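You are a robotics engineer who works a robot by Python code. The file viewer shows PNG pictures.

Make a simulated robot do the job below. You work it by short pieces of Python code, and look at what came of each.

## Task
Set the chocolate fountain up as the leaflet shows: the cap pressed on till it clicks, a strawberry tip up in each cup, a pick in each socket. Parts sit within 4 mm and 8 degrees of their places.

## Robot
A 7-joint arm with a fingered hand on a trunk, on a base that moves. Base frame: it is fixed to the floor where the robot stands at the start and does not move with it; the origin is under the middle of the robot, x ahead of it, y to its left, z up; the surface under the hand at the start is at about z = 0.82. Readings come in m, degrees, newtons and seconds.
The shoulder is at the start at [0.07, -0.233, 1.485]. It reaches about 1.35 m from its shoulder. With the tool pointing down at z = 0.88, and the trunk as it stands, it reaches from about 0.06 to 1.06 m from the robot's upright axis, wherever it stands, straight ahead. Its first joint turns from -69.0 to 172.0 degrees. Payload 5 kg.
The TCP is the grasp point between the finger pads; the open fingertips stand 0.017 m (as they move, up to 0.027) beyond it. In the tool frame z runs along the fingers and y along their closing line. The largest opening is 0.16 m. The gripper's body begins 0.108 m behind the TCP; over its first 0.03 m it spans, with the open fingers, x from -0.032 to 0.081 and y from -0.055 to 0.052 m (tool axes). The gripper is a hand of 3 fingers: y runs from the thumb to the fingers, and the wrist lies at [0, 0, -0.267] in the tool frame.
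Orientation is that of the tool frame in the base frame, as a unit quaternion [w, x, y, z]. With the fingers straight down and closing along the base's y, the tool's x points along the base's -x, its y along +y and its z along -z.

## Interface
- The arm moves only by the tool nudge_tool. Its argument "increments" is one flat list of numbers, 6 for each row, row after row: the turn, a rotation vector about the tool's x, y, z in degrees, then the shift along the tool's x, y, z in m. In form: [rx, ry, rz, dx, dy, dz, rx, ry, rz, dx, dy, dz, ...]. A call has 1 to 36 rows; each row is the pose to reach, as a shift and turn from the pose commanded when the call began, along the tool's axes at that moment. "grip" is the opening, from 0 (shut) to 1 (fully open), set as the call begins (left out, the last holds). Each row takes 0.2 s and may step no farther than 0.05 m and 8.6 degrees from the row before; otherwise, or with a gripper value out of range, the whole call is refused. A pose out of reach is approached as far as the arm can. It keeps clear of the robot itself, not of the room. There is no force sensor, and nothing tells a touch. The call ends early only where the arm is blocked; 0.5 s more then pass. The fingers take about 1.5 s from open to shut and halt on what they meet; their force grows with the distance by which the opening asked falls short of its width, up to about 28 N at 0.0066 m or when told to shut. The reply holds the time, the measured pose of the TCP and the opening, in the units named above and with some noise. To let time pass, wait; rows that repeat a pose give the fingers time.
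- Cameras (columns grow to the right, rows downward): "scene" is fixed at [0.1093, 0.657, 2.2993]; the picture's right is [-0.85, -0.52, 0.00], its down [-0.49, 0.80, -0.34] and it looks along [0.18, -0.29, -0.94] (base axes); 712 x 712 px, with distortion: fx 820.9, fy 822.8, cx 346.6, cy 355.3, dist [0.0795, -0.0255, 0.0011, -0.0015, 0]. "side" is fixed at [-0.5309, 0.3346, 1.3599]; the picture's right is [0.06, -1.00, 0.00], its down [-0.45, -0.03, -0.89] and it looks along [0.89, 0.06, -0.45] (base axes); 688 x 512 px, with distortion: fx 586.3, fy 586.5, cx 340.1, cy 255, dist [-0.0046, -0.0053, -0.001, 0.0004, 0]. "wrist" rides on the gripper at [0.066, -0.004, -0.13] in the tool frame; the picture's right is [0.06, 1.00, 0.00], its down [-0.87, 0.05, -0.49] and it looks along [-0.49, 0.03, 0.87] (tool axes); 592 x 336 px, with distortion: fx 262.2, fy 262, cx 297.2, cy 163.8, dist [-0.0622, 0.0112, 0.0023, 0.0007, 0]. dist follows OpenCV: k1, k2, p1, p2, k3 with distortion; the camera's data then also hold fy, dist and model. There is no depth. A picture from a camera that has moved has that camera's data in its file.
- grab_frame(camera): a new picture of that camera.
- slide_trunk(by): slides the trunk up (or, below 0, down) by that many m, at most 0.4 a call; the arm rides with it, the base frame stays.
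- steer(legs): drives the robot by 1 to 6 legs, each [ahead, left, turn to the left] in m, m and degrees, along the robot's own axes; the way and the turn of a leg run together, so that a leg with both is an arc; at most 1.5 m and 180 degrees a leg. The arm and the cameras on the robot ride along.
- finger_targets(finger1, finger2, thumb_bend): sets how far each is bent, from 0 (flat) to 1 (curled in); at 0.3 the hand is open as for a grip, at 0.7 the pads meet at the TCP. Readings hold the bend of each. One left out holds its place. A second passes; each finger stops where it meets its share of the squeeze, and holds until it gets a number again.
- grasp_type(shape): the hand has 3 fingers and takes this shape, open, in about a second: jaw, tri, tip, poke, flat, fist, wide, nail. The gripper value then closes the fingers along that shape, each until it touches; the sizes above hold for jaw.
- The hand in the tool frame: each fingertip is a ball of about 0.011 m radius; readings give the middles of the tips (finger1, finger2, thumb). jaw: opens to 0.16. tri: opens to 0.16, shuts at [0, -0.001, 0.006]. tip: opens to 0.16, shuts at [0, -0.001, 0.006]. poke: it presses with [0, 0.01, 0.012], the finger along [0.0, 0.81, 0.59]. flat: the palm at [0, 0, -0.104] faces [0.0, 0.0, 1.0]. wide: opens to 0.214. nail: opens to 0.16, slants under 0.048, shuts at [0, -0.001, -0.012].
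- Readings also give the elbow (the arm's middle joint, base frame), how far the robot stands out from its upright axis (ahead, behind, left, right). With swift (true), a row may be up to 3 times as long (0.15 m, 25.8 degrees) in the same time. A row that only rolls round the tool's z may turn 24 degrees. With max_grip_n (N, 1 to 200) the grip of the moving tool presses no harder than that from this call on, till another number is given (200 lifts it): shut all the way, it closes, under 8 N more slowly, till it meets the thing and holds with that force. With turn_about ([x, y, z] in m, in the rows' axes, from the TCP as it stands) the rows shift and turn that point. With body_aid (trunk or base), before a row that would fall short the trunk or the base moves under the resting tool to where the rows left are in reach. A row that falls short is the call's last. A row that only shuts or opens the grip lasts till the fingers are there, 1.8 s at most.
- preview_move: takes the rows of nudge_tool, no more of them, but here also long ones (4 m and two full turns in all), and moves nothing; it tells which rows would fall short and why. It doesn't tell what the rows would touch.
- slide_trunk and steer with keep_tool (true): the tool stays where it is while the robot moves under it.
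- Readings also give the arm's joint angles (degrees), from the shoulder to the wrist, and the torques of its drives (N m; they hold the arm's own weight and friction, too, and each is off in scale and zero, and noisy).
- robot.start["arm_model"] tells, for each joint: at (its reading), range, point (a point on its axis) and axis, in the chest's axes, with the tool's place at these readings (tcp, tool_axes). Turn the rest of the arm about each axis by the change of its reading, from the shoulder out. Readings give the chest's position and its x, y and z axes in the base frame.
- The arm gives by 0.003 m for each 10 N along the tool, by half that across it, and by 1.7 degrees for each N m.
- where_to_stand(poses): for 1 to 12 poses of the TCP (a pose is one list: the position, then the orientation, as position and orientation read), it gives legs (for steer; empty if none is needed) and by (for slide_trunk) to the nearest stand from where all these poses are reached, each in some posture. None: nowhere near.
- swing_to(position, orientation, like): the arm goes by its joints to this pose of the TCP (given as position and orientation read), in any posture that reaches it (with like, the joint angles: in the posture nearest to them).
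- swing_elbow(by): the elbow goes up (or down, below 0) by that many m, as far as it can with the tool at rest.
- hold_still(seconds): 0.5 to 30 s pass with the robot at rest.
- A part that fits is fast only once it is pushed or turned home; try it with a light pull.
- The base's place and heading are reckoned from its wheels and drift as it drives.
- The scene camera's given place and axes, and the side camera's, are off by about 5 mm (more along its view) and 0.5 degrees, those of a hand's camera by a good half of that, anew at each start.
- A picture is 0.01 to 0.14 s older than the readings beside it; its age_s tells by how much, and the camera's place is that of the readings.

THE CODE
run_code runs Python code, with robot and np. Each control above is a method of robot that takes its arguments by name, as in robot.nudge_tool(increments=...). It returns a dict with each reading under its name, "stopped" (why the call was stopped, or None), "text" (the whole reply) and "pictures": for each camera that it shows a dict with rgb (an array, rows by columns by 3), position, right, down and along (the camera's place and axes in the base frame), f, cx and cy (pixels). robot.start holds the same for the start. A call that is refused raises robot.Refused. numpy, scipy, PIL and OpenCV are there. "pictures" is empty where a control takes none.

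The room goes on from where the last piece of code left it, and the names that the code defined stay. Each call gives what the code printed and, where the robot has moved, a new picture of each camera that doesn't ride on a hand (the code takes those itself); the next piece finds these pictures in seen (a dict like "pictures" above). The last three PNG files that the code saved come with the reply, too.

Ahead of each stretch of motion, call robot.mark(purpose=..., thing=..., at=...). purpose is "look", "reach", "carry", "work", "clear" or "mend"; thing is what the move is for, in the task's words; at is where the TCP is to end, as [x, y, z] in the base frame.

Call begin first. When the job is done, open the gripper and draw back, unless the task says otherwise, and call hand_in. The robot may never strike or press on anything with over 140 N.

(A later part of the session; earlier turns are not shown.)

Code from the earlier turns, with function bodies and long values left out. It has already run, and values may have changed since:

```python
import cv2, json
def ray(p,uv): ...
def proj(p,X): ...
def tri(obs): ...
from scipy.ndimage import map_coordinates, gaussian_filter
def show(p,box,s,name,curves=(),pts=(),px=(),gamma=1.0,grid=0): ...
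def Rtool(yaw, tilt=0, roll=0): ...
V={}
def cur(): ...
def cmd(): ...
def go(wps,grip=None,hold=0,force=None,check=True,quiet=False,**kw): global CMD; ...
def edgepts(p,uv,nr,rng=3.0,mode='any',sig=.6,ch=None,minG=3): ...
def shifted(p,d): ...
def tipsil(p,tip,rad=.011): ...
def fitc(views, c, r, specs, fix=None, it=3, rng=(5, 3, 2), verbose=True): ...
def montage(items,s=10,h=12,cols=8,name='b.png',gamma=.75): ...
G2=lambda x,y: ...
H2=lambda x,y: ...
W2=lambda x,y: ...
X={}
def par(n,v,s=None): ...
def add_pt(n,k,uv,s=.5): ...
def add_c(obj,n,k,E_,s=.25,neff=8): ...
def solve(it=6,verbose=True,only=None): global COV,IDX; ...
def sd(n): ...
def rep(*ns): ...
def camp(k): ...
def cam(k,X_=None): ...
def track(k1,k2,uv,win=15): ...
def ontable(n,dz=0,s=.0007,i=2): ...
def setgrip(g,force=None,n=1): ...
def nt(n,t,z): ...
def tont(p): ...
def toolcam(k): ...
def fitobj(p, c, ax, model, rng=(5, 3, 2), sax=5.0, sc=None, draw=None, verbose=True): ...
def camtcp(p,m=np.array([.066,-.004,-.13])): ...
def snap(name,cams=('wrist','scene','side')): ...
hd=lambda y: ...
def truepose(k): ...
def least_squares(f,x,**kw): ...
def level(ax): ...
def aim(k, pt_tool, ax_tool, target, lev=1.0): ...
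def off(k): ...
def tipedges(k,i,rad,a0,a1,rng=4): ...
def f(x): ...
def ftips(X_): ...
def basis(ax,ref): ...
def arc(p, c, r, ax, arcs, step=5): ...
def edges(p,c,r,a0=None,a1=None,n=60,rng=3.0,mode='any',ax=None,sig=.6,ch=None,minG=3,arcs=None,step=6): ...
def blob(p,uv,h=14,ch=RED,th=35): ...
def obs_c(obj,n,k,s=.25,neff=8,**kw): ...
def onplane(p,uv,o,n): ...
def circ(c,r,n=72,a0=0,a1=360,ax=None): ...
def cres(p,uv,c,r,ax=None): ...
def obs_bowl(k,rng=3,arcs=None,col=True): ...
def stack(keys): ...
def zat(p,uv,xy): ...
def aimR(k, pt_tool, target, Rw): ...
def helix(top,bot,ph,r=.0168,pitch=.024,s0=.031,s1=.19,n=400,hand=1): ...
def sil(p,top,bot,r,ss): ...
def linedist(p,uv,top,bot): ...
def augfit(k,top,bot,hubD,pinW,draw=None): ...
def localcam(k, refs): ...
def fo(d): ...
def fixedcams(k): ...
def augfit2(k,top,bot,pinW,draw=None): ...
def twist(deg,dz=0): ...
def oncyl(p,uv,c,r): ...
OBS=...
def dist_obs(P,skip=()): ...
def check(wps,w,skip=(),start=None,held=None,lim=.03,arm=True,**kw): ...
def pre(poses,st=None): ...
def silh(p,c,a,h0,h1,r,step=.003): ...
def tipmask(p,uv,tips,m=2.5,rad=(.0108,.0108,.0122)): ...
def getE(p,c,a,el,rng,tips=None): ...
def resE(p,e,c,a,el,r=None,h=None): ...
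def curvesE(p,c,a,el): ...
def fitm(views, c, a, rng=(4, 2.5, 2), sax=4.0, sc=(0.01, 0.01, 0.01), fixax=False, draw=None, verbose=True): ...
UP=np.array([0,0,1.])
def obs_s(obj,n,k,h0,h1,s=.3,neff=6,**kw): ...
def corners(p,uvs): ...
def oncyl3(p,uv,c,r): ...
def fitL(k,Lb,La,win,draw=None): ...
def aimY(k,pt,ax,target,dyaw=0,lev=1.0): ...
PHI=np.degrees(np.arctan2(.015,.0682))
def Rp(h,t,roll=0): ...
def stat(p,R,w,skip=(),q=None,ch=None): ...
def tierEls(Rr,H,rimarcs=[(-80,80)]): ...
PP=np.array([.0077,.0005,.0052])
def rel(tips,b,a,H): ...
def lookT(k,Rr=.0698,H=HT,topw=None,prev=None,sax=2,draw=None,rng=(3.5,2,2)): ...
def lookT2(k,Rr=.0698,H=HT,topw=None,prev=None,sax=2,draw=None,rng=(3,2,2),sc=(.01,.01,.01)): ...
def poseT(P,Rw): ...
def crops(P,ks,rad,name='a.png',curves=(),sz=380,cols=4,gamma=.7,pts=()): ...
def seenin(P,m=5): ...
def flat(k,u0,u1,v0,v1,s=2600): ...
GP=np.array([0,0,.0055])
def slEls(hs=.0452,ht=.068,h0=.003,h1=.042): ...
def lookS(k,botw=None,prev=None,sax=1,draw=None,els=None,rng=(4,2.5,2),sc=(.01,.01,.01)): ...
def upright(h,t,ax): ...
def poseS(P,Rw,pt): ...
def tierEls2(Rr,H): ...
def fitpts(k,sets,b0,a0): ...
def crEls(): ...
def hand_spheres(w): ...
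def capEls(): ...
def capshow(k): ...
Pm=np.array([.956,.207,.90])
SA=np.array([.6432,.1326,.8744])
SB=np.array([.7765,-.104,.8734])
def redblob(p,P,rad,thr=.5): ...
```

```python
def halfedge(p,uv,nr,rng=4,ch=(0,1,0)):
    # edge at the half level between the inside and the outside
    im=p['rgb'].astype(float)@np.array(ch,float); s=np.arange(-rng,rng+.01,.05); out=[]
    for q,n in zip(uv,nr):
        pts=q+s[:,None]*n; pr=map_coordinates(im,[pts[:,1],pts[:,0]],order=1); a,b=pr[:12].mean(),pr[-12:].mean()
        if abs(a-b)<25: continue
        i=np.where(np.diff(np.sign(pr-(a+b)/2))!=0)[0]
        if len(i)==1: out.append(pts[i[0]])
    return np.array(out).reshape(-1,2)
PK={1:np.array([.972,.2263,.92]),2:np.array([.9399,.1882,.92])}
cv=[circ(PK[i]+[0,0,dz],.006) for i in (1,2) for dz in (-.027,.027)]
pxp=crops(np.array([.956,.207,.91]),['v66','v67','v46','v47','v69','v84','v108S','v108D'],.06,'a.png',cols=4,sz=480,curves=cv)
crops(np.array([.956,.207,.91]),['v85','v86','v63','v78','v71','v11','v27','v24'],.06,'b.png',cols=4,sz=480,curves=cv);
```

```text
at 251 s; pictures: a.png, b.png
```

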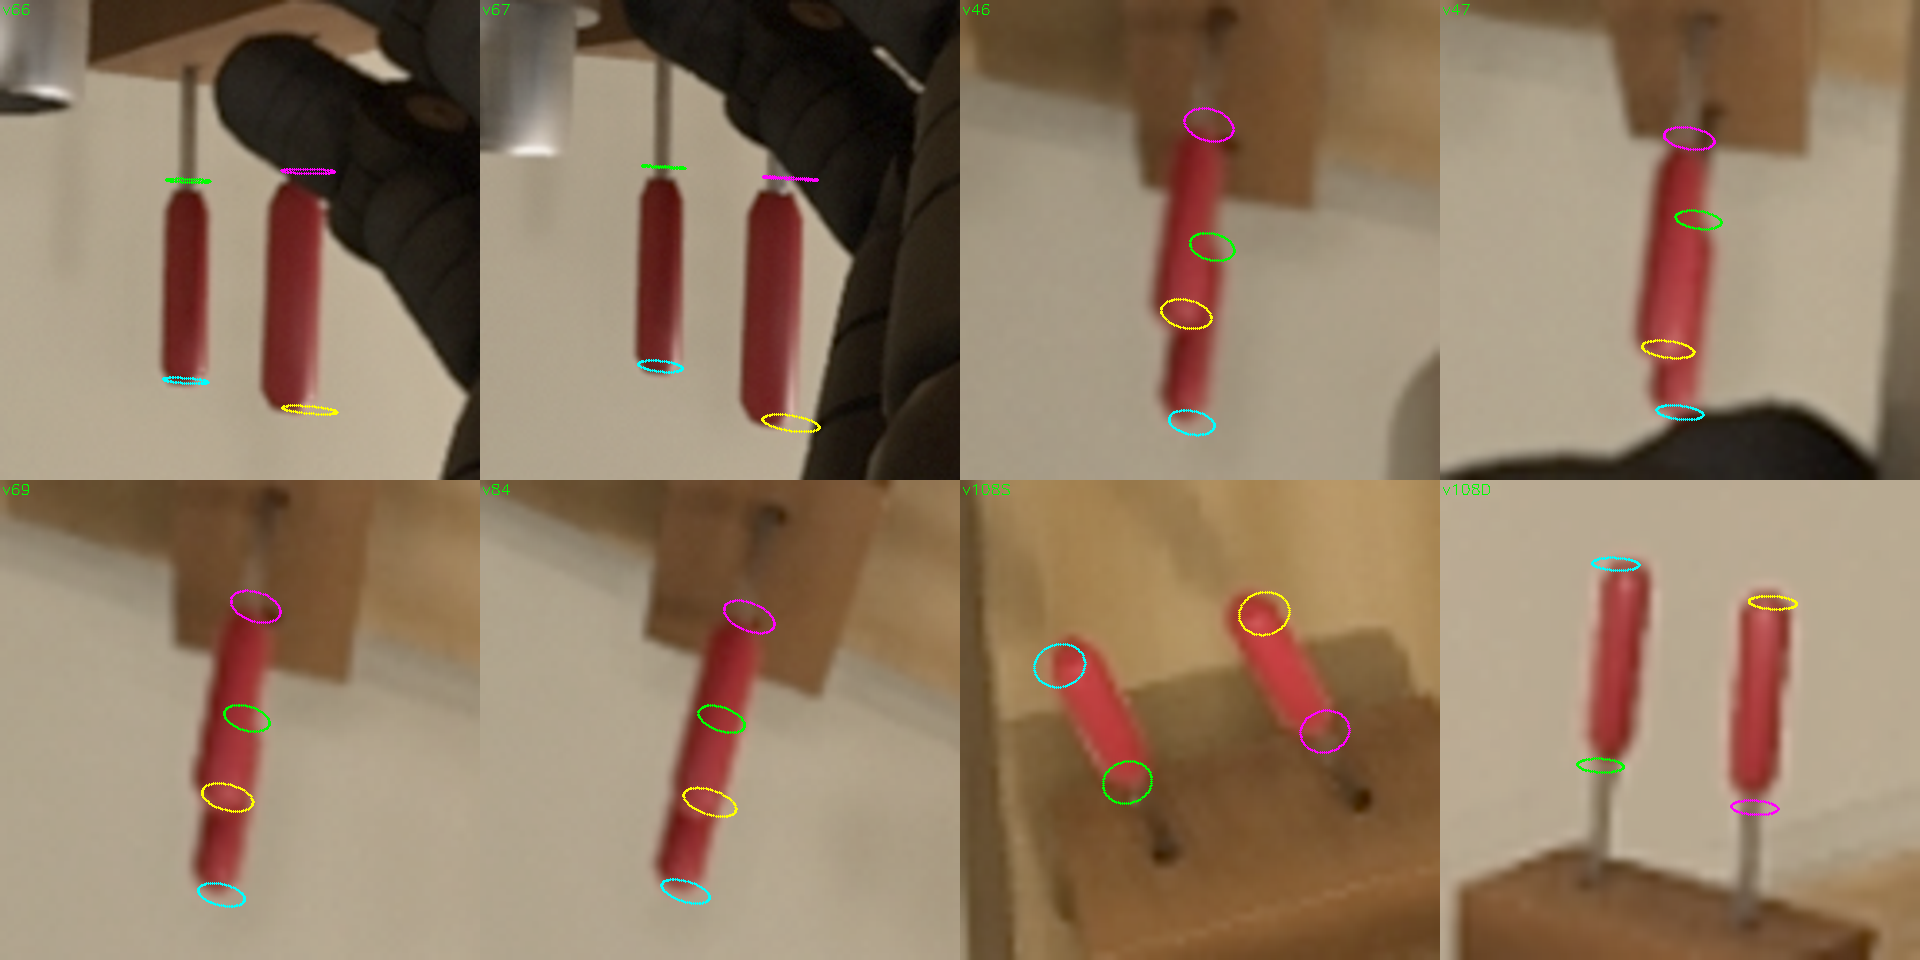

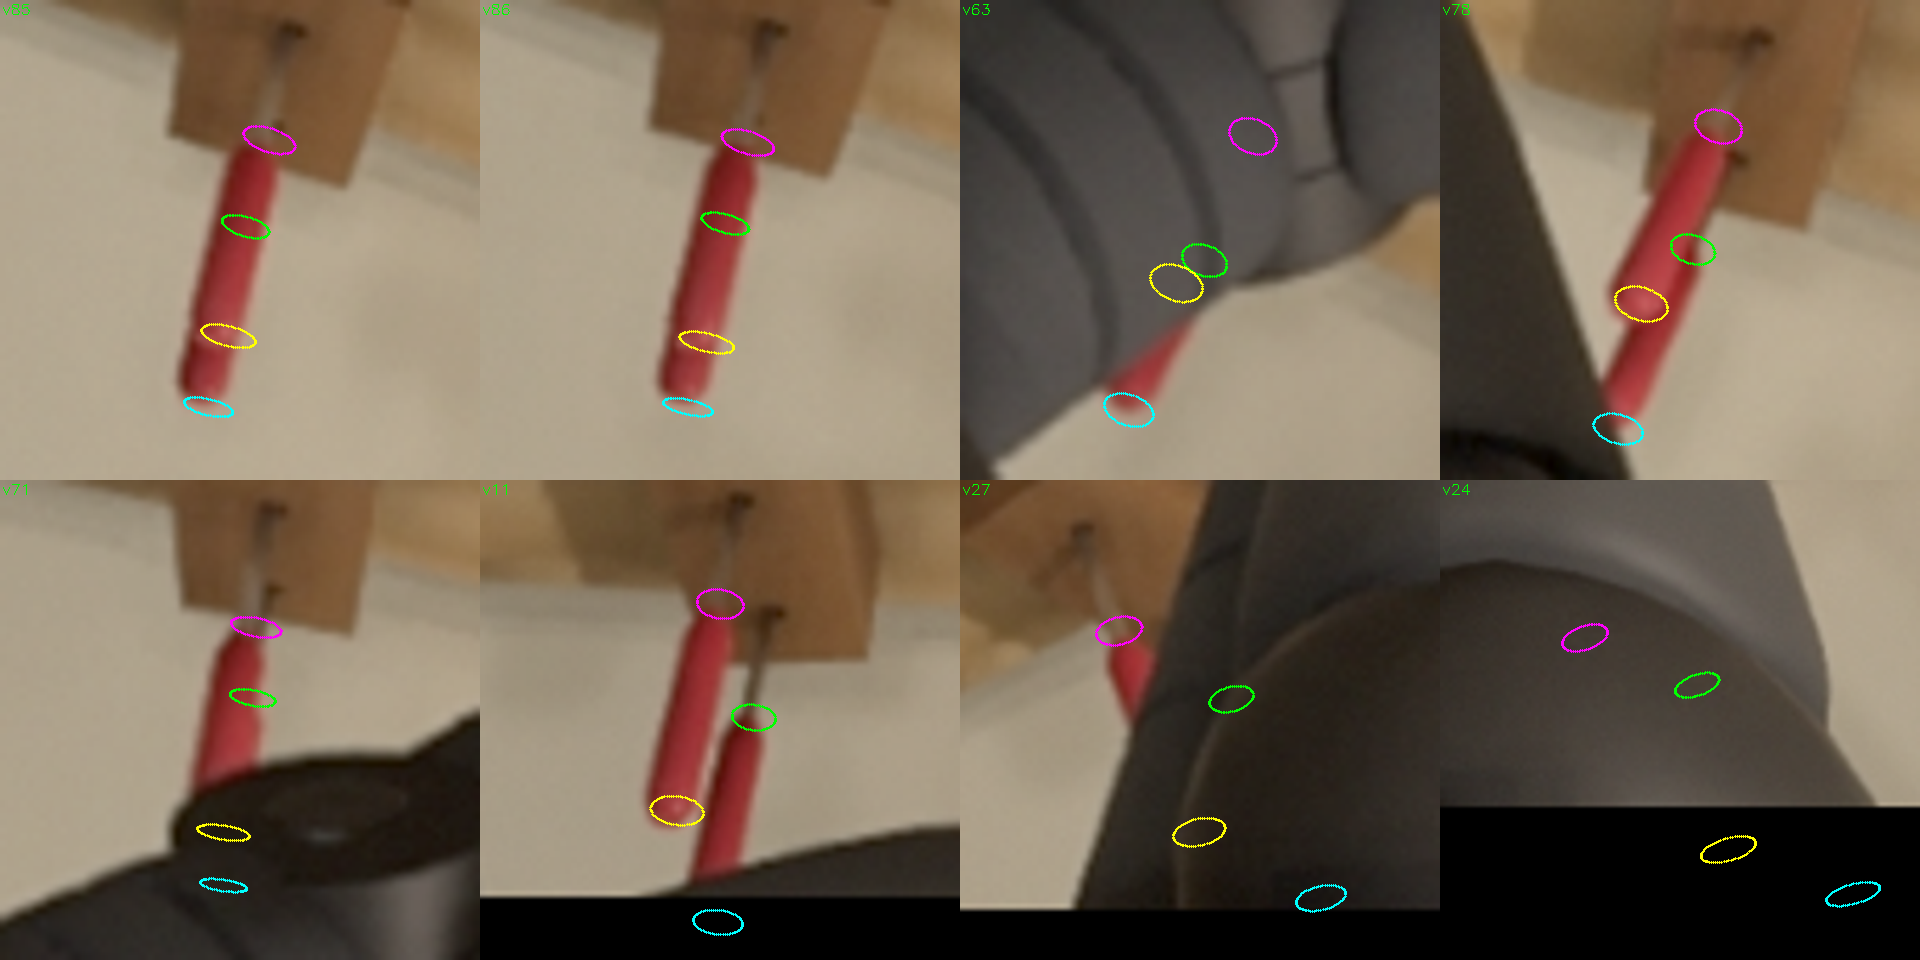

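```python
def T_(d): 
    return tri([(cam(k),pxp(k,xy)) for k,xy in d.items()])
p1t=T_({'v66':(185,385),'v67':(659,374),'v108S':(1072,656),'v108D':(1627,560),'v69':(216,882),'v84':(680,880)})
p1b=T_({'v66':(187,188),'v67':(662,177),'v108S':(1133,786),'v108D':(1606,760)})
p1h=T_({'v66':(190,67),'v108S':(1163,851),'v108D':(1592,882),'v47':(1712,112)})
p2t=T_({'v66':(290,410),'v67':(768,426),'v108S':(1253,612),'v108D':(1768,592),'v46':(1180,313),'v47':(1662,352)})
p2b=T_({'v66':(298,180),'v67':(776,191),'v108S':(1320,733),'v108D':(1752,797),'v47':(1685,148)})
p2h=T_({'v108S':(1359,798),'v108D':(1743,921),'v47':(1700,20),'v46':(1220,18),'v69':(274,499)})
for q in (p1t,p1b,p1h,p2t,p2b,p2h): print(q)
print(OBS.keys()); print(PHI,PP)
```

```text
(array([0.9714, 0.2225, 0.9471]), [0.0006, 0.0012, 0.0003, 0.0016, 0.0016, 0.0012])
(array([0.9715, 0.2257, 0.8948]), [0.0008, 0.0013, 0.0022, 0.0006])
(array([0.972 , 0.2269, 0.8609]), [0.0004, 0.0004, 0.0006, 0.0004])
(array([0.9435, 0.189 , 0.9473]), [0.0007, 0.0017, 0.001, 0.0015, 0.002, 0.0007])
(array([0.9418, 0.1891, 0.895 ]), [0.0004, 0.0016, 0.002, 0.0003, 0.0003])
(array([0.9399, 0.1881, 0.8614]), [0.0003, 0.001, 0.0003, 0.0006, 0.0008])
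dict_keys(['plate', 'bowl', 'auger', 'sockA', 'sockB', 'cap', 'pblock', 'pick1', 'pick2', 'ablock', 'stack'])
12.404213169109651 [0.0077 0.0005 0.0052]
at 251 s; pictures: none, as the robot has not moved
```

```python
del OBS['cap']
OBS['pick1']=[((.9716,.224),.007,.86,.948)]; OBS['pick2']=[((.9426,.189),.007,.86,.948)]
print(OBS['stack'],OBS['auger'],OBS['pblock'],OBS['plate'],OBS['bowl'])
G1=np.array([.9715,.2241,.921]); G2=np.array([.9426,.189,.921])
for nm,P,skip,hs in [('p2',G2,('pick2',),(60,80,100,120)),('p1',G1,('pick1','pick2'),(40,60,80)),('A',SA+[0,0,.055],('sockA','pick1','pick2'),(-20,0,10,25)),('B',SB+[0,0,.055],('sockB',),(60,80,100,120))]:
    for h in hs:
        for t in (78,):
            R=Rtool(h,t); print(nm,h,t,stat(P-R.apply(GP),R,.03,skip=skip))
        R=Rtool(h+180,-70); print(nm,h,'over',stat(P-R.apply(GP),R,.03,skip=skip,q=np.array([78,69,-125,72,6,18,160.])))
```

```text
(array([0.7008, 0.0098]), 0.0245, 0.89, 0.977), (array([0.7008, 0.0098]), 0.0205, 0.966, 0.9896), (array([0.7008, 0.0098]), 0.0697, 0.942, 0.951), (array([0.7008, 0.0098]), 0.0645, 0.942, 0.957), (array([0.7008, 0.0098]), 0.058, 0.942, 0.963), (array([0.7008, 0.0098]), 0.045, 0.942, 0.967), (array([0.7008, 0.0098]), 0.035, 0.942, 0.97), (array([0.701 , 0.0101]), 0.0245, 0.97, 1.0217), (array([0.701 , 0.0101]), 0.0205, 1.02, 1.0447), (array([0.701 , 0.0101]), 0.056, 1.0017, 1.012), (array([0.701 , 0.0101]), 0.048, 1.0017, 1.02), (array([0.701 , 0.0101]), 0.036, 1.0017, 1.023), (array([0.701 , 0.0101]), 0.0248, 1.0, 1.032), (array([0.7002, 0.0104]), 0.0245, 1.03, 1.0765), (array([0.7002, 0.0104]), 0.0205, 1.07, 1.0995), (array([0.7004, 0.0107]), 0.0425, 1.0585, 1.064), (array([0.7004, 0.0107]), 0.034, 1.0585, 1.072), (array([0.7004, 0.0107]), 0.0248, 1.058, 1.0865), (array([0.7004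, 0.0106]), 0.0245, 1.08, 1.1), (array([0.7004, 0.0106]), 0.0297, 1.105, 1.1142)] [(array([0.6997, 0.0086]), 0.017, 0.9, 1.102), (array([0.6997, 0.0086]), 0.009, 1.102, 1.133)] [(array([0.9723, 0.2264]), 0.03, np.float64(0.822198594350823), 0.858), (array([0.9401, 0.1882]), 0.03, np.float64(0.822198594350823), 0.858)] [(array([0.6997, 0.0086]), 0.164, np.float64(0.822198594350823), 0.84)] [(array([0.6997, 0.0086]), 0.075, 0.83, 0.907), (array([0.7922, 0.0084]), 0.003, 0.912, 0.9315), (array([0.7917, 0.0181]), 0.003, 0.912, 0.9315), (array([0.7902, 0.0277]), 0.003, 0.912, 0.9315), (array([0.7877, 0.037 ]), 0.003, 0.912, 0.9315), (array([0.7842, 0.0461]), 0.003, 0.912, 0.9315), (array([0.7799, 0.0547]), 0.003, 0.912, 0.9315), (array([0.7746, 0.0628]), 0.003, 0.912, 0.9315), (array([0.7685, 0.0703]), 0.003, 0.912, 0.9315), (array([0.7616, 0.0772]), 0.003, 0.912, 0.9315), (array([0.7541, 0.0833]), 0.003, 0.912, 0.9315), (array([0.746 , 0.0885]), 0.003, 0.912, 0.9315), (array([0.7374, 0.0929]), 0.003, 0.912, 0.9315), (array([0.7283, 0.0964]), 0.003, 0.912, 0.9315), (array([0.719 , 0.0989]), 0.003, 0.912, 0.9315), (array([0.7094, 0.1004]), 0.003, 0.912, 0.9315), (array([0.6997, 0.1009]), 0.003, 0.912, 0.9315), (array([0.6901, 0.1004]), 0.003, 0.912, 0.9315), (array([0.6805, 0.0989]), 0.003, 0.912, 0.9315), (array([0.6712, 0.0964]), 0.003, 0.912, 0.9315), (array([0.6621, 0.0929]), 0.003, 0.912, 0.9315), (array([0.6535, 0.0885]), 0.003, 0.912, 0.9315), (array([0.6454, 0.0833]), 0.003, 0.912, 0.9315), (array([0.6378, 0.0772]), 0.003, 0.912, 0.9315), (array([0.631 , 0.0703]), 0.003, 0.912, 0.9315), (array([0.6249, 0.0628]), 0.003, 0.912, 0.9315), (array([0.6196, 0.0547]), 0.003, 0.912, 0.9315), (array([0.6152, 0.0461]), 0.003, 0.912, 0.9315), (array([0.6118, 0.037 ]), 0.003, 0.912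, 0.9315), (array([0.6093, 0.0277]), 0.003, 0.912, 0.9315), (array([0.6078, 0.0181]), 0.003, 0.912, 0.9315), (array([0.6072, 0.0084]), 0.003, 0.912, 0.9315), (array([ 0.6078, -0.0012]), 0.003, 0.912, 0.9315), (array([ 0.6093, -0.0108]), 0.003, 0.912, 0.9315), (array([ 0.6118, -0.0202]), 0.003, 0.912, 0.9315), (array([ 0.6152, -0.0292]), 0.003, 0.912, 0.9315), (array([ 0.6196, -0.0378]), 0.003, 0.912, 0.9315), (array([ 0.6249, -0.0459]), 0.003, 0.912, 0.9315), (array([ 0.631 , -0.0535]), 0.003, 0.912, 0.9315), (array([ 0.6378, -0.0603]), 0.003, 0.912, 0.9315), (array([ 0.6454, -0.0664]), 0.003, 0.912, 0.9315), (array([ 0.6535, -0.0717]), 0.003, 0.912, 0.9315), (array([ 0.6621, -0.0761]), 0.003, 0.912, 0.9315), (array([ 0.6712, -0.0795]), 0.003, 0.912, 0.9315), (array([ 0.6805, -0.082 ]), 0.003, 0.912, 0.9315), (array([ 0.6901, -0.0836]), 0.003, 0.912, 0.9315), (array([ 0.6997, -0.0841]), 0.003, 0.912, 0.9315), (array([ 0.7094, -0.0836]), 0.003, 0.912, 0.9315), (array([ 0.719, -0.082]), 0.003, 0.912, 0.9315), (array([ 0.7283, -0.0795]), 0.003, 0.912, 0.9315), (array([ 0.7374, -0.0761]), 0.003, 0.912, 0.9315), (array([ 0.746 , -0.0717]), 0.003, 0.912, 0.9315), (array([ 0.7541, -0.0664]), 0.003, 0.912, 0.9315), (array([ 0.7616, -0.0603]), 0.003, 0.912, 0.9315), (array([ 0.7685, -0.0535]), 0.003, 0.912, 0.9315), (array([ 0.7746, -0.0459]), 0.003, 0.912, 0.9315), (array([ 0.7799, -0.0378]), 0.003, 0.912, 0.9315), (array([ 0.7842, -0.0292]), 0.003, 0.912, 0.9315), (array([ 0.7877, -0.0202]), 0.003, 0.912, 0.9315), (array([ 0.7902, -0.0108]), 0.003, 0.912, 0.9315), (array([ 0.7917, -0.0012]), 0.003, 0.912, 0.9315)]
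p2 60 78 ('e0.000 m52 j5', array([ 47.,  66., -93.,  78.,  32.,   3.,  -9.]), [('plate', 29, 'cam'), ('bowl', 10, 'j6'), ('pick1', 29, 'tip'), ('stack', 14, 'j6')])
p2 60 over ('e0.000 m26 j7', array([ 12.,  57., -27.,  82.,  -8.,   2., 146.]), [('pick1', 26, 'tip'), ('stack', 22, 'j6')])
p2 80 78 ('e0.000 m54 j3', array([ 50.,  63., -93.,  64.,  29.,  32.,  -8.]), [('pick1', 20, 'tip')])
p2 80 over ('e0.000 m34 j7', array([ 24.,  59., -36.,  69., -22.,  27., 138.]), [('pick1', 17, 'tip')])
p2 100 78 ('e0.000 m39 j4', array([ 52.,  54., -94.,  41.,  32.,  63.,  -3.]), [('pick1', 11, 'tip')])
p2 100 over ('e0.000 m45 j4', array([ 47.,  55., -62.,  47., -36.,  54., 123.]), [('pick1', 8, 'tip')])
p2 120 78 ('e0.023 m0 j4', array([ 57.,  35., -92.,   2.,  -0., 103., -32.]), [('auger', 19, 'arm'), ('pick1', 4, 'tip'), ('stack', 6, 'arm'), ('wall', 15, 'finger')])
p2 120 over ('e0.002 m6 j4', array([  60.,   38., -100.,    8.,   -0.,   96.,  148.]), [('pick1', 2, 'tip'), ('wall', 15, 'finger')])
p1 40 78 ('e0.000 m50 j5', array([ 49.,  60., -92.,  80.,  34., -23., -10.]), [('bowl', 4, 'j6'), ('auger', -30, 'arm'), ('stack', -48, 'arm'), ('wall', 26, 'tip')])
p1 40 over ('e0.000 m36 j7', array([ 11.,  42., -15.,  85.,  -3., -21., 136.]), [('auger', -43, 'arm'), ('stack', -61, 'arm'), ('wall', 26, 'tip')])
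p1 60 78 ('e0.000 m54 j5', array([ 49.,  62., -92.,  73.,  30.,   4.,  -8.]), [('bowl', 13, 'arm'), ('stack', 10, 'arm'), ('wall', 20, 'tip')])
p1 60 over ('e0.000 m32 j7', array([ 16.,  51., -22.,  76., -15.,   2., 140.]), [('stack', 19, 'arm'), ('wall', 17, 'tip')])
p1 80 78 ('e0.000 m54 j3', array([ 52.,  59., -93.,  58.,  28.,  34.,  -6.]), [('wall', 13, 'tip')])
p1 80 over ('e0.000 m39 j7', array([ 30.,  54., -36.,  62., -27.,  27., 133.]), [('wall', 10, 'tip')])
A -20 78 ('e0.458 m0 j3', array([  89.,   -8., -147.,  110.,  -84.,  -22.,  172.]), [('bowl', 12, 'tip')])
A -20 over ('e0.367 m0 j3', array([  85.,   23., -147.,  111.,   62., -115.,  172.]), [('bowl', 12, 'tip')])
A 0 78 ('e0.016 m0 j6', array([  58.,   50., -109.,  115.,  -27., -115.,   67.]), [('bowl', 3, 'finger'), ('stack', 28, 'finger')])
A 0 over ('e0.306 m0 j3', array([  90.,   29., -147.,  120.,   51., -114.,  172.]), [('bowl', 7, 'finger'), ('stack', 25, 'finger')])
A 10 78 ('e0.000 m2 j6', array([  65.,   51., -118.,  117.,  -42., -113.,   82.]), [('bowl', -5, 'finger'), ('stack', 20, 'finger')])
A 10 over ('e0.000 m25 j4', array([-13.,  13., -15., 119.,  58., -34.,  83.]), [('bowl', -2, 'finger'), ('stack', 18, 'finger')])
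A 25 78 ('e0.000 m23 j5', array([-11.,  42., -37., 118.,  61., -31., -71.]), [('bowl', -11, 'finger'), ('stack', 2, 'finger')])
A 25 over ('e0.000 m23 j5', array([ -7.,  47., -41., 121.,  61., -43., 111.]), [('bowl', -14, 'finger'), ('stack', 3, 'finger')])
B 60 78 ('e0.002 m0 j3', array([ 148.,  145., -147.,   99.,  -32.,   17.,  -56.]), [('bowl', 7, 'finger'), ('stack', 29, 'finger')])
B 60 over ('e0.000 m5 j7', array([ 27.,  90., -94., 101.,  45.,   6., 167.]), [('bowl', 3, 'finger'), ('stack', 29, 'finger')])
B 80 78 ('e0.000 m1 j3', array([ 157.,  138., -146.,   84.,  -58.,   31.,  -70.]), [('bowl', 14, 'tip')])
B 80 over ('e0.000 m6 j7', array([ 29.,  89., -91.,  90.,  38.,  31., 166.]), [('bowl', 12, 'tip')])
B 100 78 ('e0.000 m32 j5', array([ 32.,  80., -94.,  71.,  52.,  59.,  -4.]), [('bowl', 20, 'tip')])
B 100 over ('e0.000 m16 j7', array([ 20.,  85., -74.,  79.,  23.,  56., 156.]), [('bowl', 20, 'tip')])
B 120 78 ('e0.000 m30 j6', array([ 33.,  74., -85.,  58.,  40.,  85., -10.]), [('bowl', 29, 'tip')])
B 120 over ('e0.000 m39 j6', array([ 47.,  79., -89.,  66., -22.,  76., 117.]), [('bowl', 29, 'tip')])
at 251 s; pictures: none, as the robot has not moved
```

```python
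S_=cam('v108S'); D_=cam('v108D')
sp=[(398,550),(431,538),(412,585),(438,577),(416,616),(454,620)]; dp=[(275,366),(307,386),(243,388),(264,406),(206,402),(217,435)]
BE=[]
for s,d in zip(sp,dp):
    P,e=tri([(S_,np.array(s,float)),(D_,np.array(d,float))]); BE.append(P); print(P,e,tont(P),seenin(P))
BE=np.array(BE)
show(D_,(160,340,345,470),8,'a.png'); show(S_,(370,505,480,655),7,'b.png');
```

```text
[0.1178 0.4697 0.8403] [0.0005, 0.0005] [0.4007 0.2719 0.8403] ['v28', 'v29', 'v30', 'v31', 'v32', 'v33', 'v34', 'v35', 'v36', 'v37', 'v40_12', 'v40_23', 'v40_33', 'v40_42', 'v40_51', 'v43', 'v44', 'v45', 'v51', 'v52', 'v53', 'v54', 'v55', 'v56', 'v57', 'v57b', 'v58', 'v62', 'v63', 'v81', 'v82', 'v83', 'v84', 'v85', 'v86', 'v87', 'v92', 'v93', 'v94', 'v98', 'v99', 'v100', 'v104', 'v105', 'v106', 'v107', 'v108']
[0.08   0.4202 0.839 ] [0.0005, 0.0005] [0.3396 0.2602 0.839 ] ['v28', 'v29', 'v30', 'v31', 'v32', 'v33', 'v34', 'v35', 'v36', 'v37', 'v40_12', 'v40_23', 'v40_33', 'v40_42', 'v40_51', 'v43', 'v44', 'v45', 'v51', 'v52', 'v53', 'v54', 'v55', 'v56', 'v57', 'v57b', 'v81', 'v82', 'v83', 'v92', 'v93', 'v98', 'v104']
[0.068  0.5054 0.8392] [0.0005, 0.0005] [0.3873 0.3317 0.8392] ['v28', 'v29', 'v30', 'v31', 'v32', 'v33', 'v34', 'v35', 'v36', 'v37', 'v40_12', 'v40_23', 'v40_33', 'v40_42', 'v43', 'v44', 'v45', 'v51', 'v52', 'v53', 'v54', 'v55', 'v56', 'v57', 'v57b', 'v81', 'v82', 'v83', 'v84', 'v85', 'v86', 'v92', 'v93', 'v94', 'v98', 'v99', 'v100', 'v104', 'v105', 'v106', 'v107', 'v108']
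[0.037  0.4704 0.8381] [0.0001, 0.0001] [0.3408 0.3263 0.8381] ['v28', 'v29', 'v30', 'v31', 'v32', 'v33', 'v34', 'v35', 'v36', 'v37', 'v40_12', 'v40_23', 'v40_33', 'v40_42', 'v43', 'v44', 'v45', 'v51', 'v52', 'v53', 'v54', 'v55', 'v56', 'v57', 'v57b', 'v81', 'v82', 'v83', 'v92', 'v104']
[0.0364 0.5457 0.8396] [0.0008, 0.0008] [0.3907 0.3828 0.8396] ['v28', 'v29', 'v30', 'v31', 'v32', 'v33', 'v34', 'v35', 'v36', 'v37', 'v40_12', 'v40_23', 'v40_33', 'v43', 'v44', 'v45', 'v51', 'v52', 'v53', 'v54', 'v55', 'v56', 'v57', 'v57b', 'v81', 'v82', 'v83', 'v84', 'v85', 'v86', 'v87', 'v92', 'v93', 'v94', 'v98', 'v99', 'v100', 'v104', 'v105', 'v106', 'v107', 'v108']
[-0.0204  0.5164  0.8396] [0.0004, 0.0004] [0.3287 0.3988 0.8396] ['v28', 'v29', 'v30', 'v31', 'v32', 'v33', 'v34', 'v35', 'v36', 'v37', 'v40_23', 'v40_33', 'v43', 'v44', 'v45', 'v51', 'v52', 'v53', 'v54', 'v55', 'v56', 'v57', 'v57b', 'v81', 'v82', 'v83']
at 251 s; pictures: a.png, b.png
```

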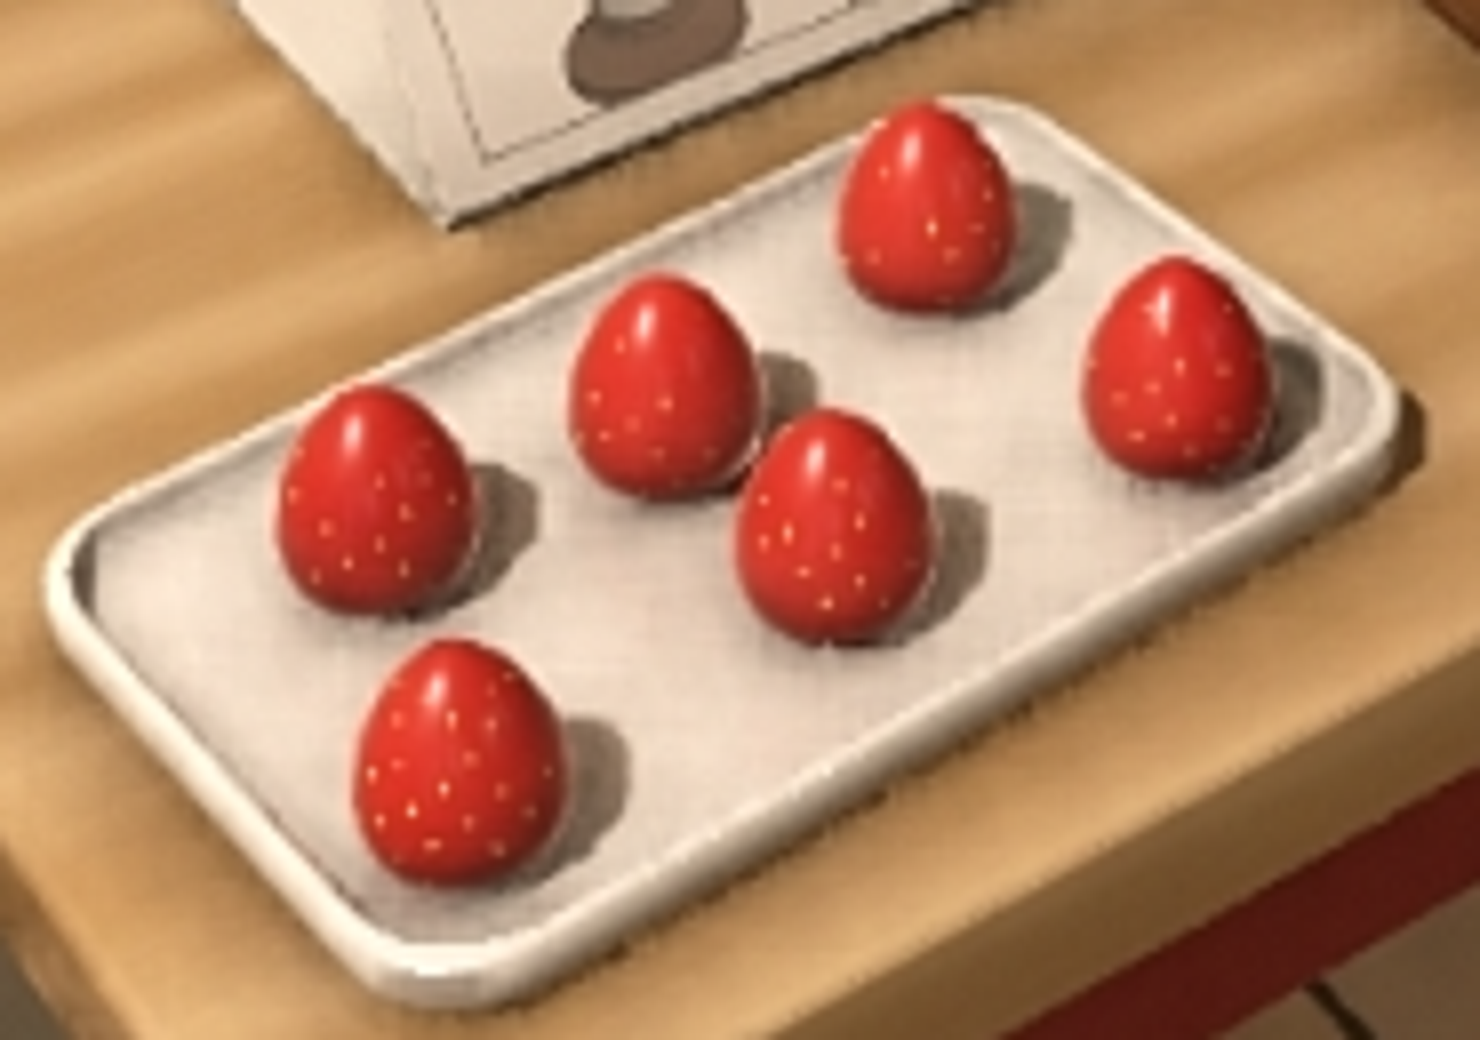

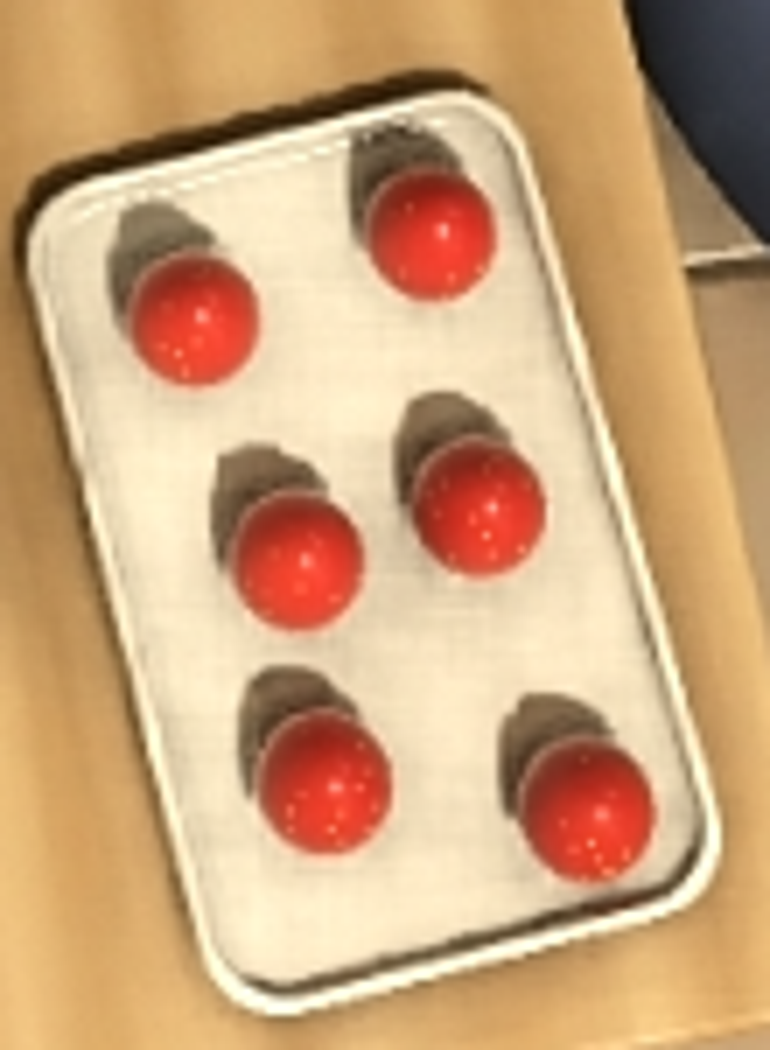

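```python
for k in seenin(BE[1]):
    p=cam(k); d=np.linalg.norm(BE[1]-p['position'])
    if d<.42: print(k,round(d,3),p['position'].round(3),proj(p,BE[1]).round(0))
CU=[X['oCup%d'%i] for i in range(6)]; print(CU)
for i in (0,2,5):
    P=np.r_[CU[i][:2],.836]
    print(i,[(k,round(float(np.linalg.norm(P-cam(k)['position'])),2)) for k in seenin(P) if np.linalg.norm(P-cam(k)['position'])<.3])
crops(BE.mean(0),['v30','v35','v37','v45','v54','v82'],.12,'a.png',cols=3,sz=600);
```

```text
v28 0.417 [0.163 0.283 1.224] [403.  68.]
v29 0.373 [0.191 0.278 1.166] [410. 111.]
v30 0.374 [0.191 0.278 1.166] [410. 111.]
v31 0.374 [0.191 0.278 1.167] [410. 111.]
v32 0.377 [0.19  0.278 1.171] [407. 111.]
v33 0.377 [0.19  0.277 1.171] [407. 110.]
v34 0.377 [0.191 0.278 1.17 ] [409. 110.]
v35 0.354 [0.198 0.274 1.14 ] [425. 119.]
v36 0.354 [0.198 0.274 1.14 ] [424. 119.]
v37 0.394 [0.198 0.274 1.185] [410. 108.]
v81 0.405 [0.318 0.102 0.917] [441. 171.]
v82 0.376 [0.316 0.132 0.892] [459. 185.]
v83 0.376 [0.316 0.132 0.892] [460. 186.]
[array([0.5932, 0.0938]), array([0.5662, 0.0363]), array([ 0.5683, -0.0272]), array([ 0.6003, -0.0844]), array([ 0.6535, -0.1193]), array([ 0.7165, -0.1262])]
0 [('v8', 0.27), ('v9', 0.26), ('v10', 0.26), ('v17', 0.28), ('v18', 0.26), ('v19', 0.22), ('v20', 0.22), ('v21', 0.2), ('v22', 0.19), ('v23', 0.22), ('v62', 0.26)]
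2 []
5 [('v7', 0.28), ('v24', 0.29), ('v25', 0.27), ('v26', 0.27)]
at 251 s; pictures: a.png
```

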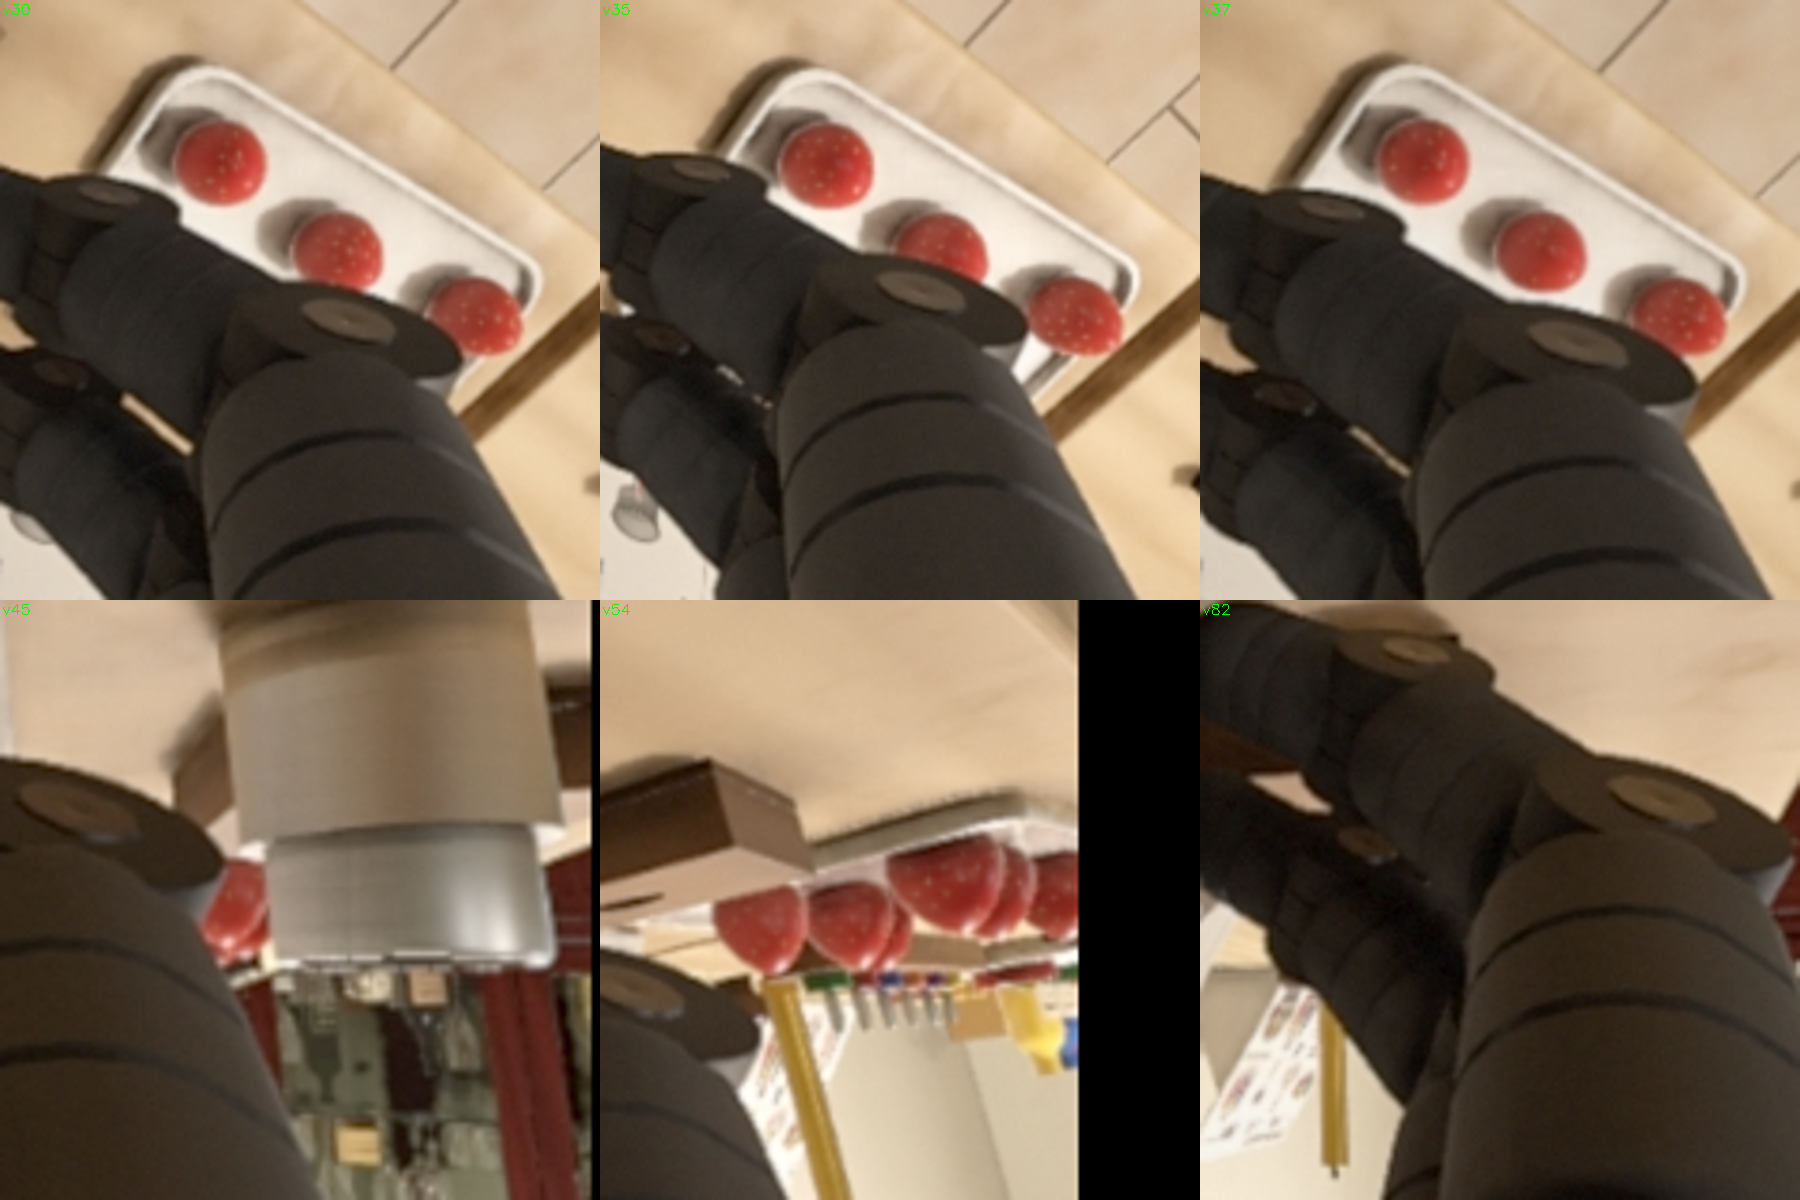

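```python
ZF=.8245
def bprof(th):
    R_,hw,a,k,b=th; u=np.linspace(0,np.pi/2,14)
    up=np.c_[R_*np.cos(u)*(1-k*np.sin(u)**2),hw+a*np.sin(u)]
    u=np.linspace(np.arcsin(min(1,hw/b)),0,7)[:-1]; lo=np.c_[R_*np.cos(u),hw-b*np.sin(u)]
    return np.vstack([[0,lo[0,1]],lo,up])
def bsd(p,uv,c,ax,pr):
    d=ray(p,uv); o=np.array(p['position']); t0=d@(c+ax*.018-o); t=t0[:,None]+np.linspace(-.025,.025,51)
    Q=o+d[:,None,:]*t[...,None]-c; h=Q@ax; r=np.linalg.norm(Q-h[...,None]*ax,axis=-1)
    e=np.diff(pr,axis=0); L=np.linalg.norm(e,axis=1); m=L>1e-7; n=np.c_[e[m,1],-e[m,0]]/L[m,None]; k=(n*pr[:-1][m]).sum(1)
    s=(r[...,None]*n[:,0]+h[...,None]*n[:,1]-k).max(-1).min(1)
    return s*p['f']/t0
def bsil(p,c,ax,pr,n=48):
    _,u,w=basis(ax,[1,.0123,.0071] if abs(ax[0])<.95 else [0,1,0]); a=np.linspace(0,2*np.pi,48,endpoint=False)
    P=(c+pr[:,1,None,None]*ax+pr[:,0,None,None]*(np.cos(a)[:,None]*u+np.sin(a)[:,None]*w)).reshape(-1,3); uv=proj(p,P)
    H=cv2.convexHull(uv.astype(np.float32))[:,0].astype(float); H=np.vstack([H,H[:1]]); s=np.r_[0,np.cumsum(np.linalg.norm(np.diff(H,axis=0),axis=1))]
    ss=np.linspace(0,s[-1],n,endpoint=False); q=np.c_[np.interp(ss,s,H[:,0]),np.interp(ss,s,H[:,1])]; tg=np.roll(q,-1,0)-np.roll(q,1,0); nr=np.c_[tg[:,1],-tg[:,0]]; nr/=np.linalg.norm(nr,axis=1)[:,None]
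    return q,nr*np.sign(((q-q.mean(0))*nr).sum(1))[:,None]
def bedges(p,c,ax,pr,rng=3,tips=None):
    uv,nr=bsil(p,c,ax,pr); im=p['rgb'].astype(float); H,W=im.shape[:2]; out=[]; s=np.arange(-rng-1.5,rng+1.51,.1)
    for q,n in zip(uv,nr):
        pts=q+s[:,None]*n
        if pts.min()<0 or pts[:,0].max()>W-1 or pts[:,1].max()>H-1: continue
        R_,G=[map_coordinates(im[...,k],[pts[:,1],pts[:,0]],order=1) for k in (0,1)]
        if R_[:8].mean()<1.8*G[:8].mean() or R_[:8].mean()<50 or R_[-8:].mean()>1.65*G[-8:].mean(): continue
        f=G if G[-8:].mean()-G[:8].mean()>abs(R_[-8:].mean()-R_[:8].mean())*.6 else -R_
        a,b=f[:8].mean(),f[-8:].mean()
        if b-a<20: continue
        i=np.where(np.diff(np.sign(f-(a+b)/2))!=0)[0]
        if len(i)==1: out.append(pts[i[0]])
    return np.array(out).reshape(-1,2)
TH=np.array([.017,.012,.028,.12,.016]); BB=BE.copy(); BB[:,2]=ZF
ks=['v108D','v108S','v28','v30','v35','v37','v54','v53','v52','v55']; CK={k:cam(k) for k in ks}
sh=np.zeros((len(ks),2))
for rg in (4,2.5,1.5):
    E={(k,i):bedges(CK[k],BB[i],UP,bprof(TH),rg) for k in ks for i in range(6)}; E={k:e for k,e in E.items() if len(e)>5}
    def f(x):
        pr=bprof(x[:5]); B=np.c_[x[5:17].reshape(6,2),[ZF]*6]; s=x[17:].reshape(-1,2)
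        return np.concatenate([bsd(CK[k],e-s[ks.index(k)],B[i],UP,pr) for (k,i),e in E.items()]+[x[17:]/.7,[(x[4]-.016)/.004]])
    s=least_squares(f,np.r_[TH,BB[:,:2].ravel(),sh.ravel()],loss='cauchy',f_scale=.4,x_scale=[.001,.001,.001,.05,.001]+[.001]*12+[1]*sh.size); x=s.x
    TH=x[:5]; BB[:,:2]=x[5:17].reshape(6,2); sh=x[17:].reshape(-1,2); print(TH,np.median(np.abs(s.fun)))
print(BB,sh.round(2)); print(bprof(TH).round(4).T)
def bdraw(k,Bs,box,sc,name,E=None):
    p=cam(k); q=np.vstack([bsil(p,b,UP,bprof(TH))[0] for b in Bs]); return show(p,box,sc,name,px=q)
bdraw('v108D',BB,(180,345,330,460),9,'a.png'); u=proj(cam('v54'),BB.mean(0)); bdraw('v54',BB,(u[0]-70,u[1]-30,min(592,u[0]+70),u[1]+50),10,'b.png');
```

```text
[0.0154 0.0116 0.0225 0.019  0.1833] 0.4528172067384574
[ 0.0154  0.0117  0.0223  0.0585 -0.1953] 0.35857039890112086
[ 0.0154  0.0123  0.0231  0.0969 -0.101 ] 0.2536024763775995
[[ 0.1184  0.4697  0.8245]
 [ 0.0793  0.4202  0.8245]
 [ 0.0676  0.5053  0.8245]
 [ 0.0365  0.4705  0.8245]
 [ 0.0358  0.5458  0.8245]
 [-0.0205  0.5168  0.8245]] [[-0.04 -0.3 ]
 [ 0.08 -0.19]
 [-0.47  0.04]
 [-0.69  0.16]
 [-0.11 -0.01]
 [-0.37 -0.18]
 [ 0.95 -0.21]
 [ 0.04 -0.97]
 [-0.05 -0.96]
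 [ 0.45 -0.4 ]]
[[0.     0.0153 0.0153 0.0153 0.0153 0.0154 0.0154 0.0154 0.0152 0.0148 0.0142 0.0133 0.0123 0.011  0.0096 0.0082 0.0066 0.005  0.0033 0.0017 0.    ]
 [0.     0.     0.002  0.0041 0.0061 0.0082 0.0102 0.0123 0.0151 0.0178 0.0205 0.0231 0.0255 0.0277 0.0296 0.0314 0.0328 0.0339 0.0348 0.0353 0.0354]]
at 251 s; pictures: a.png, b.png
```

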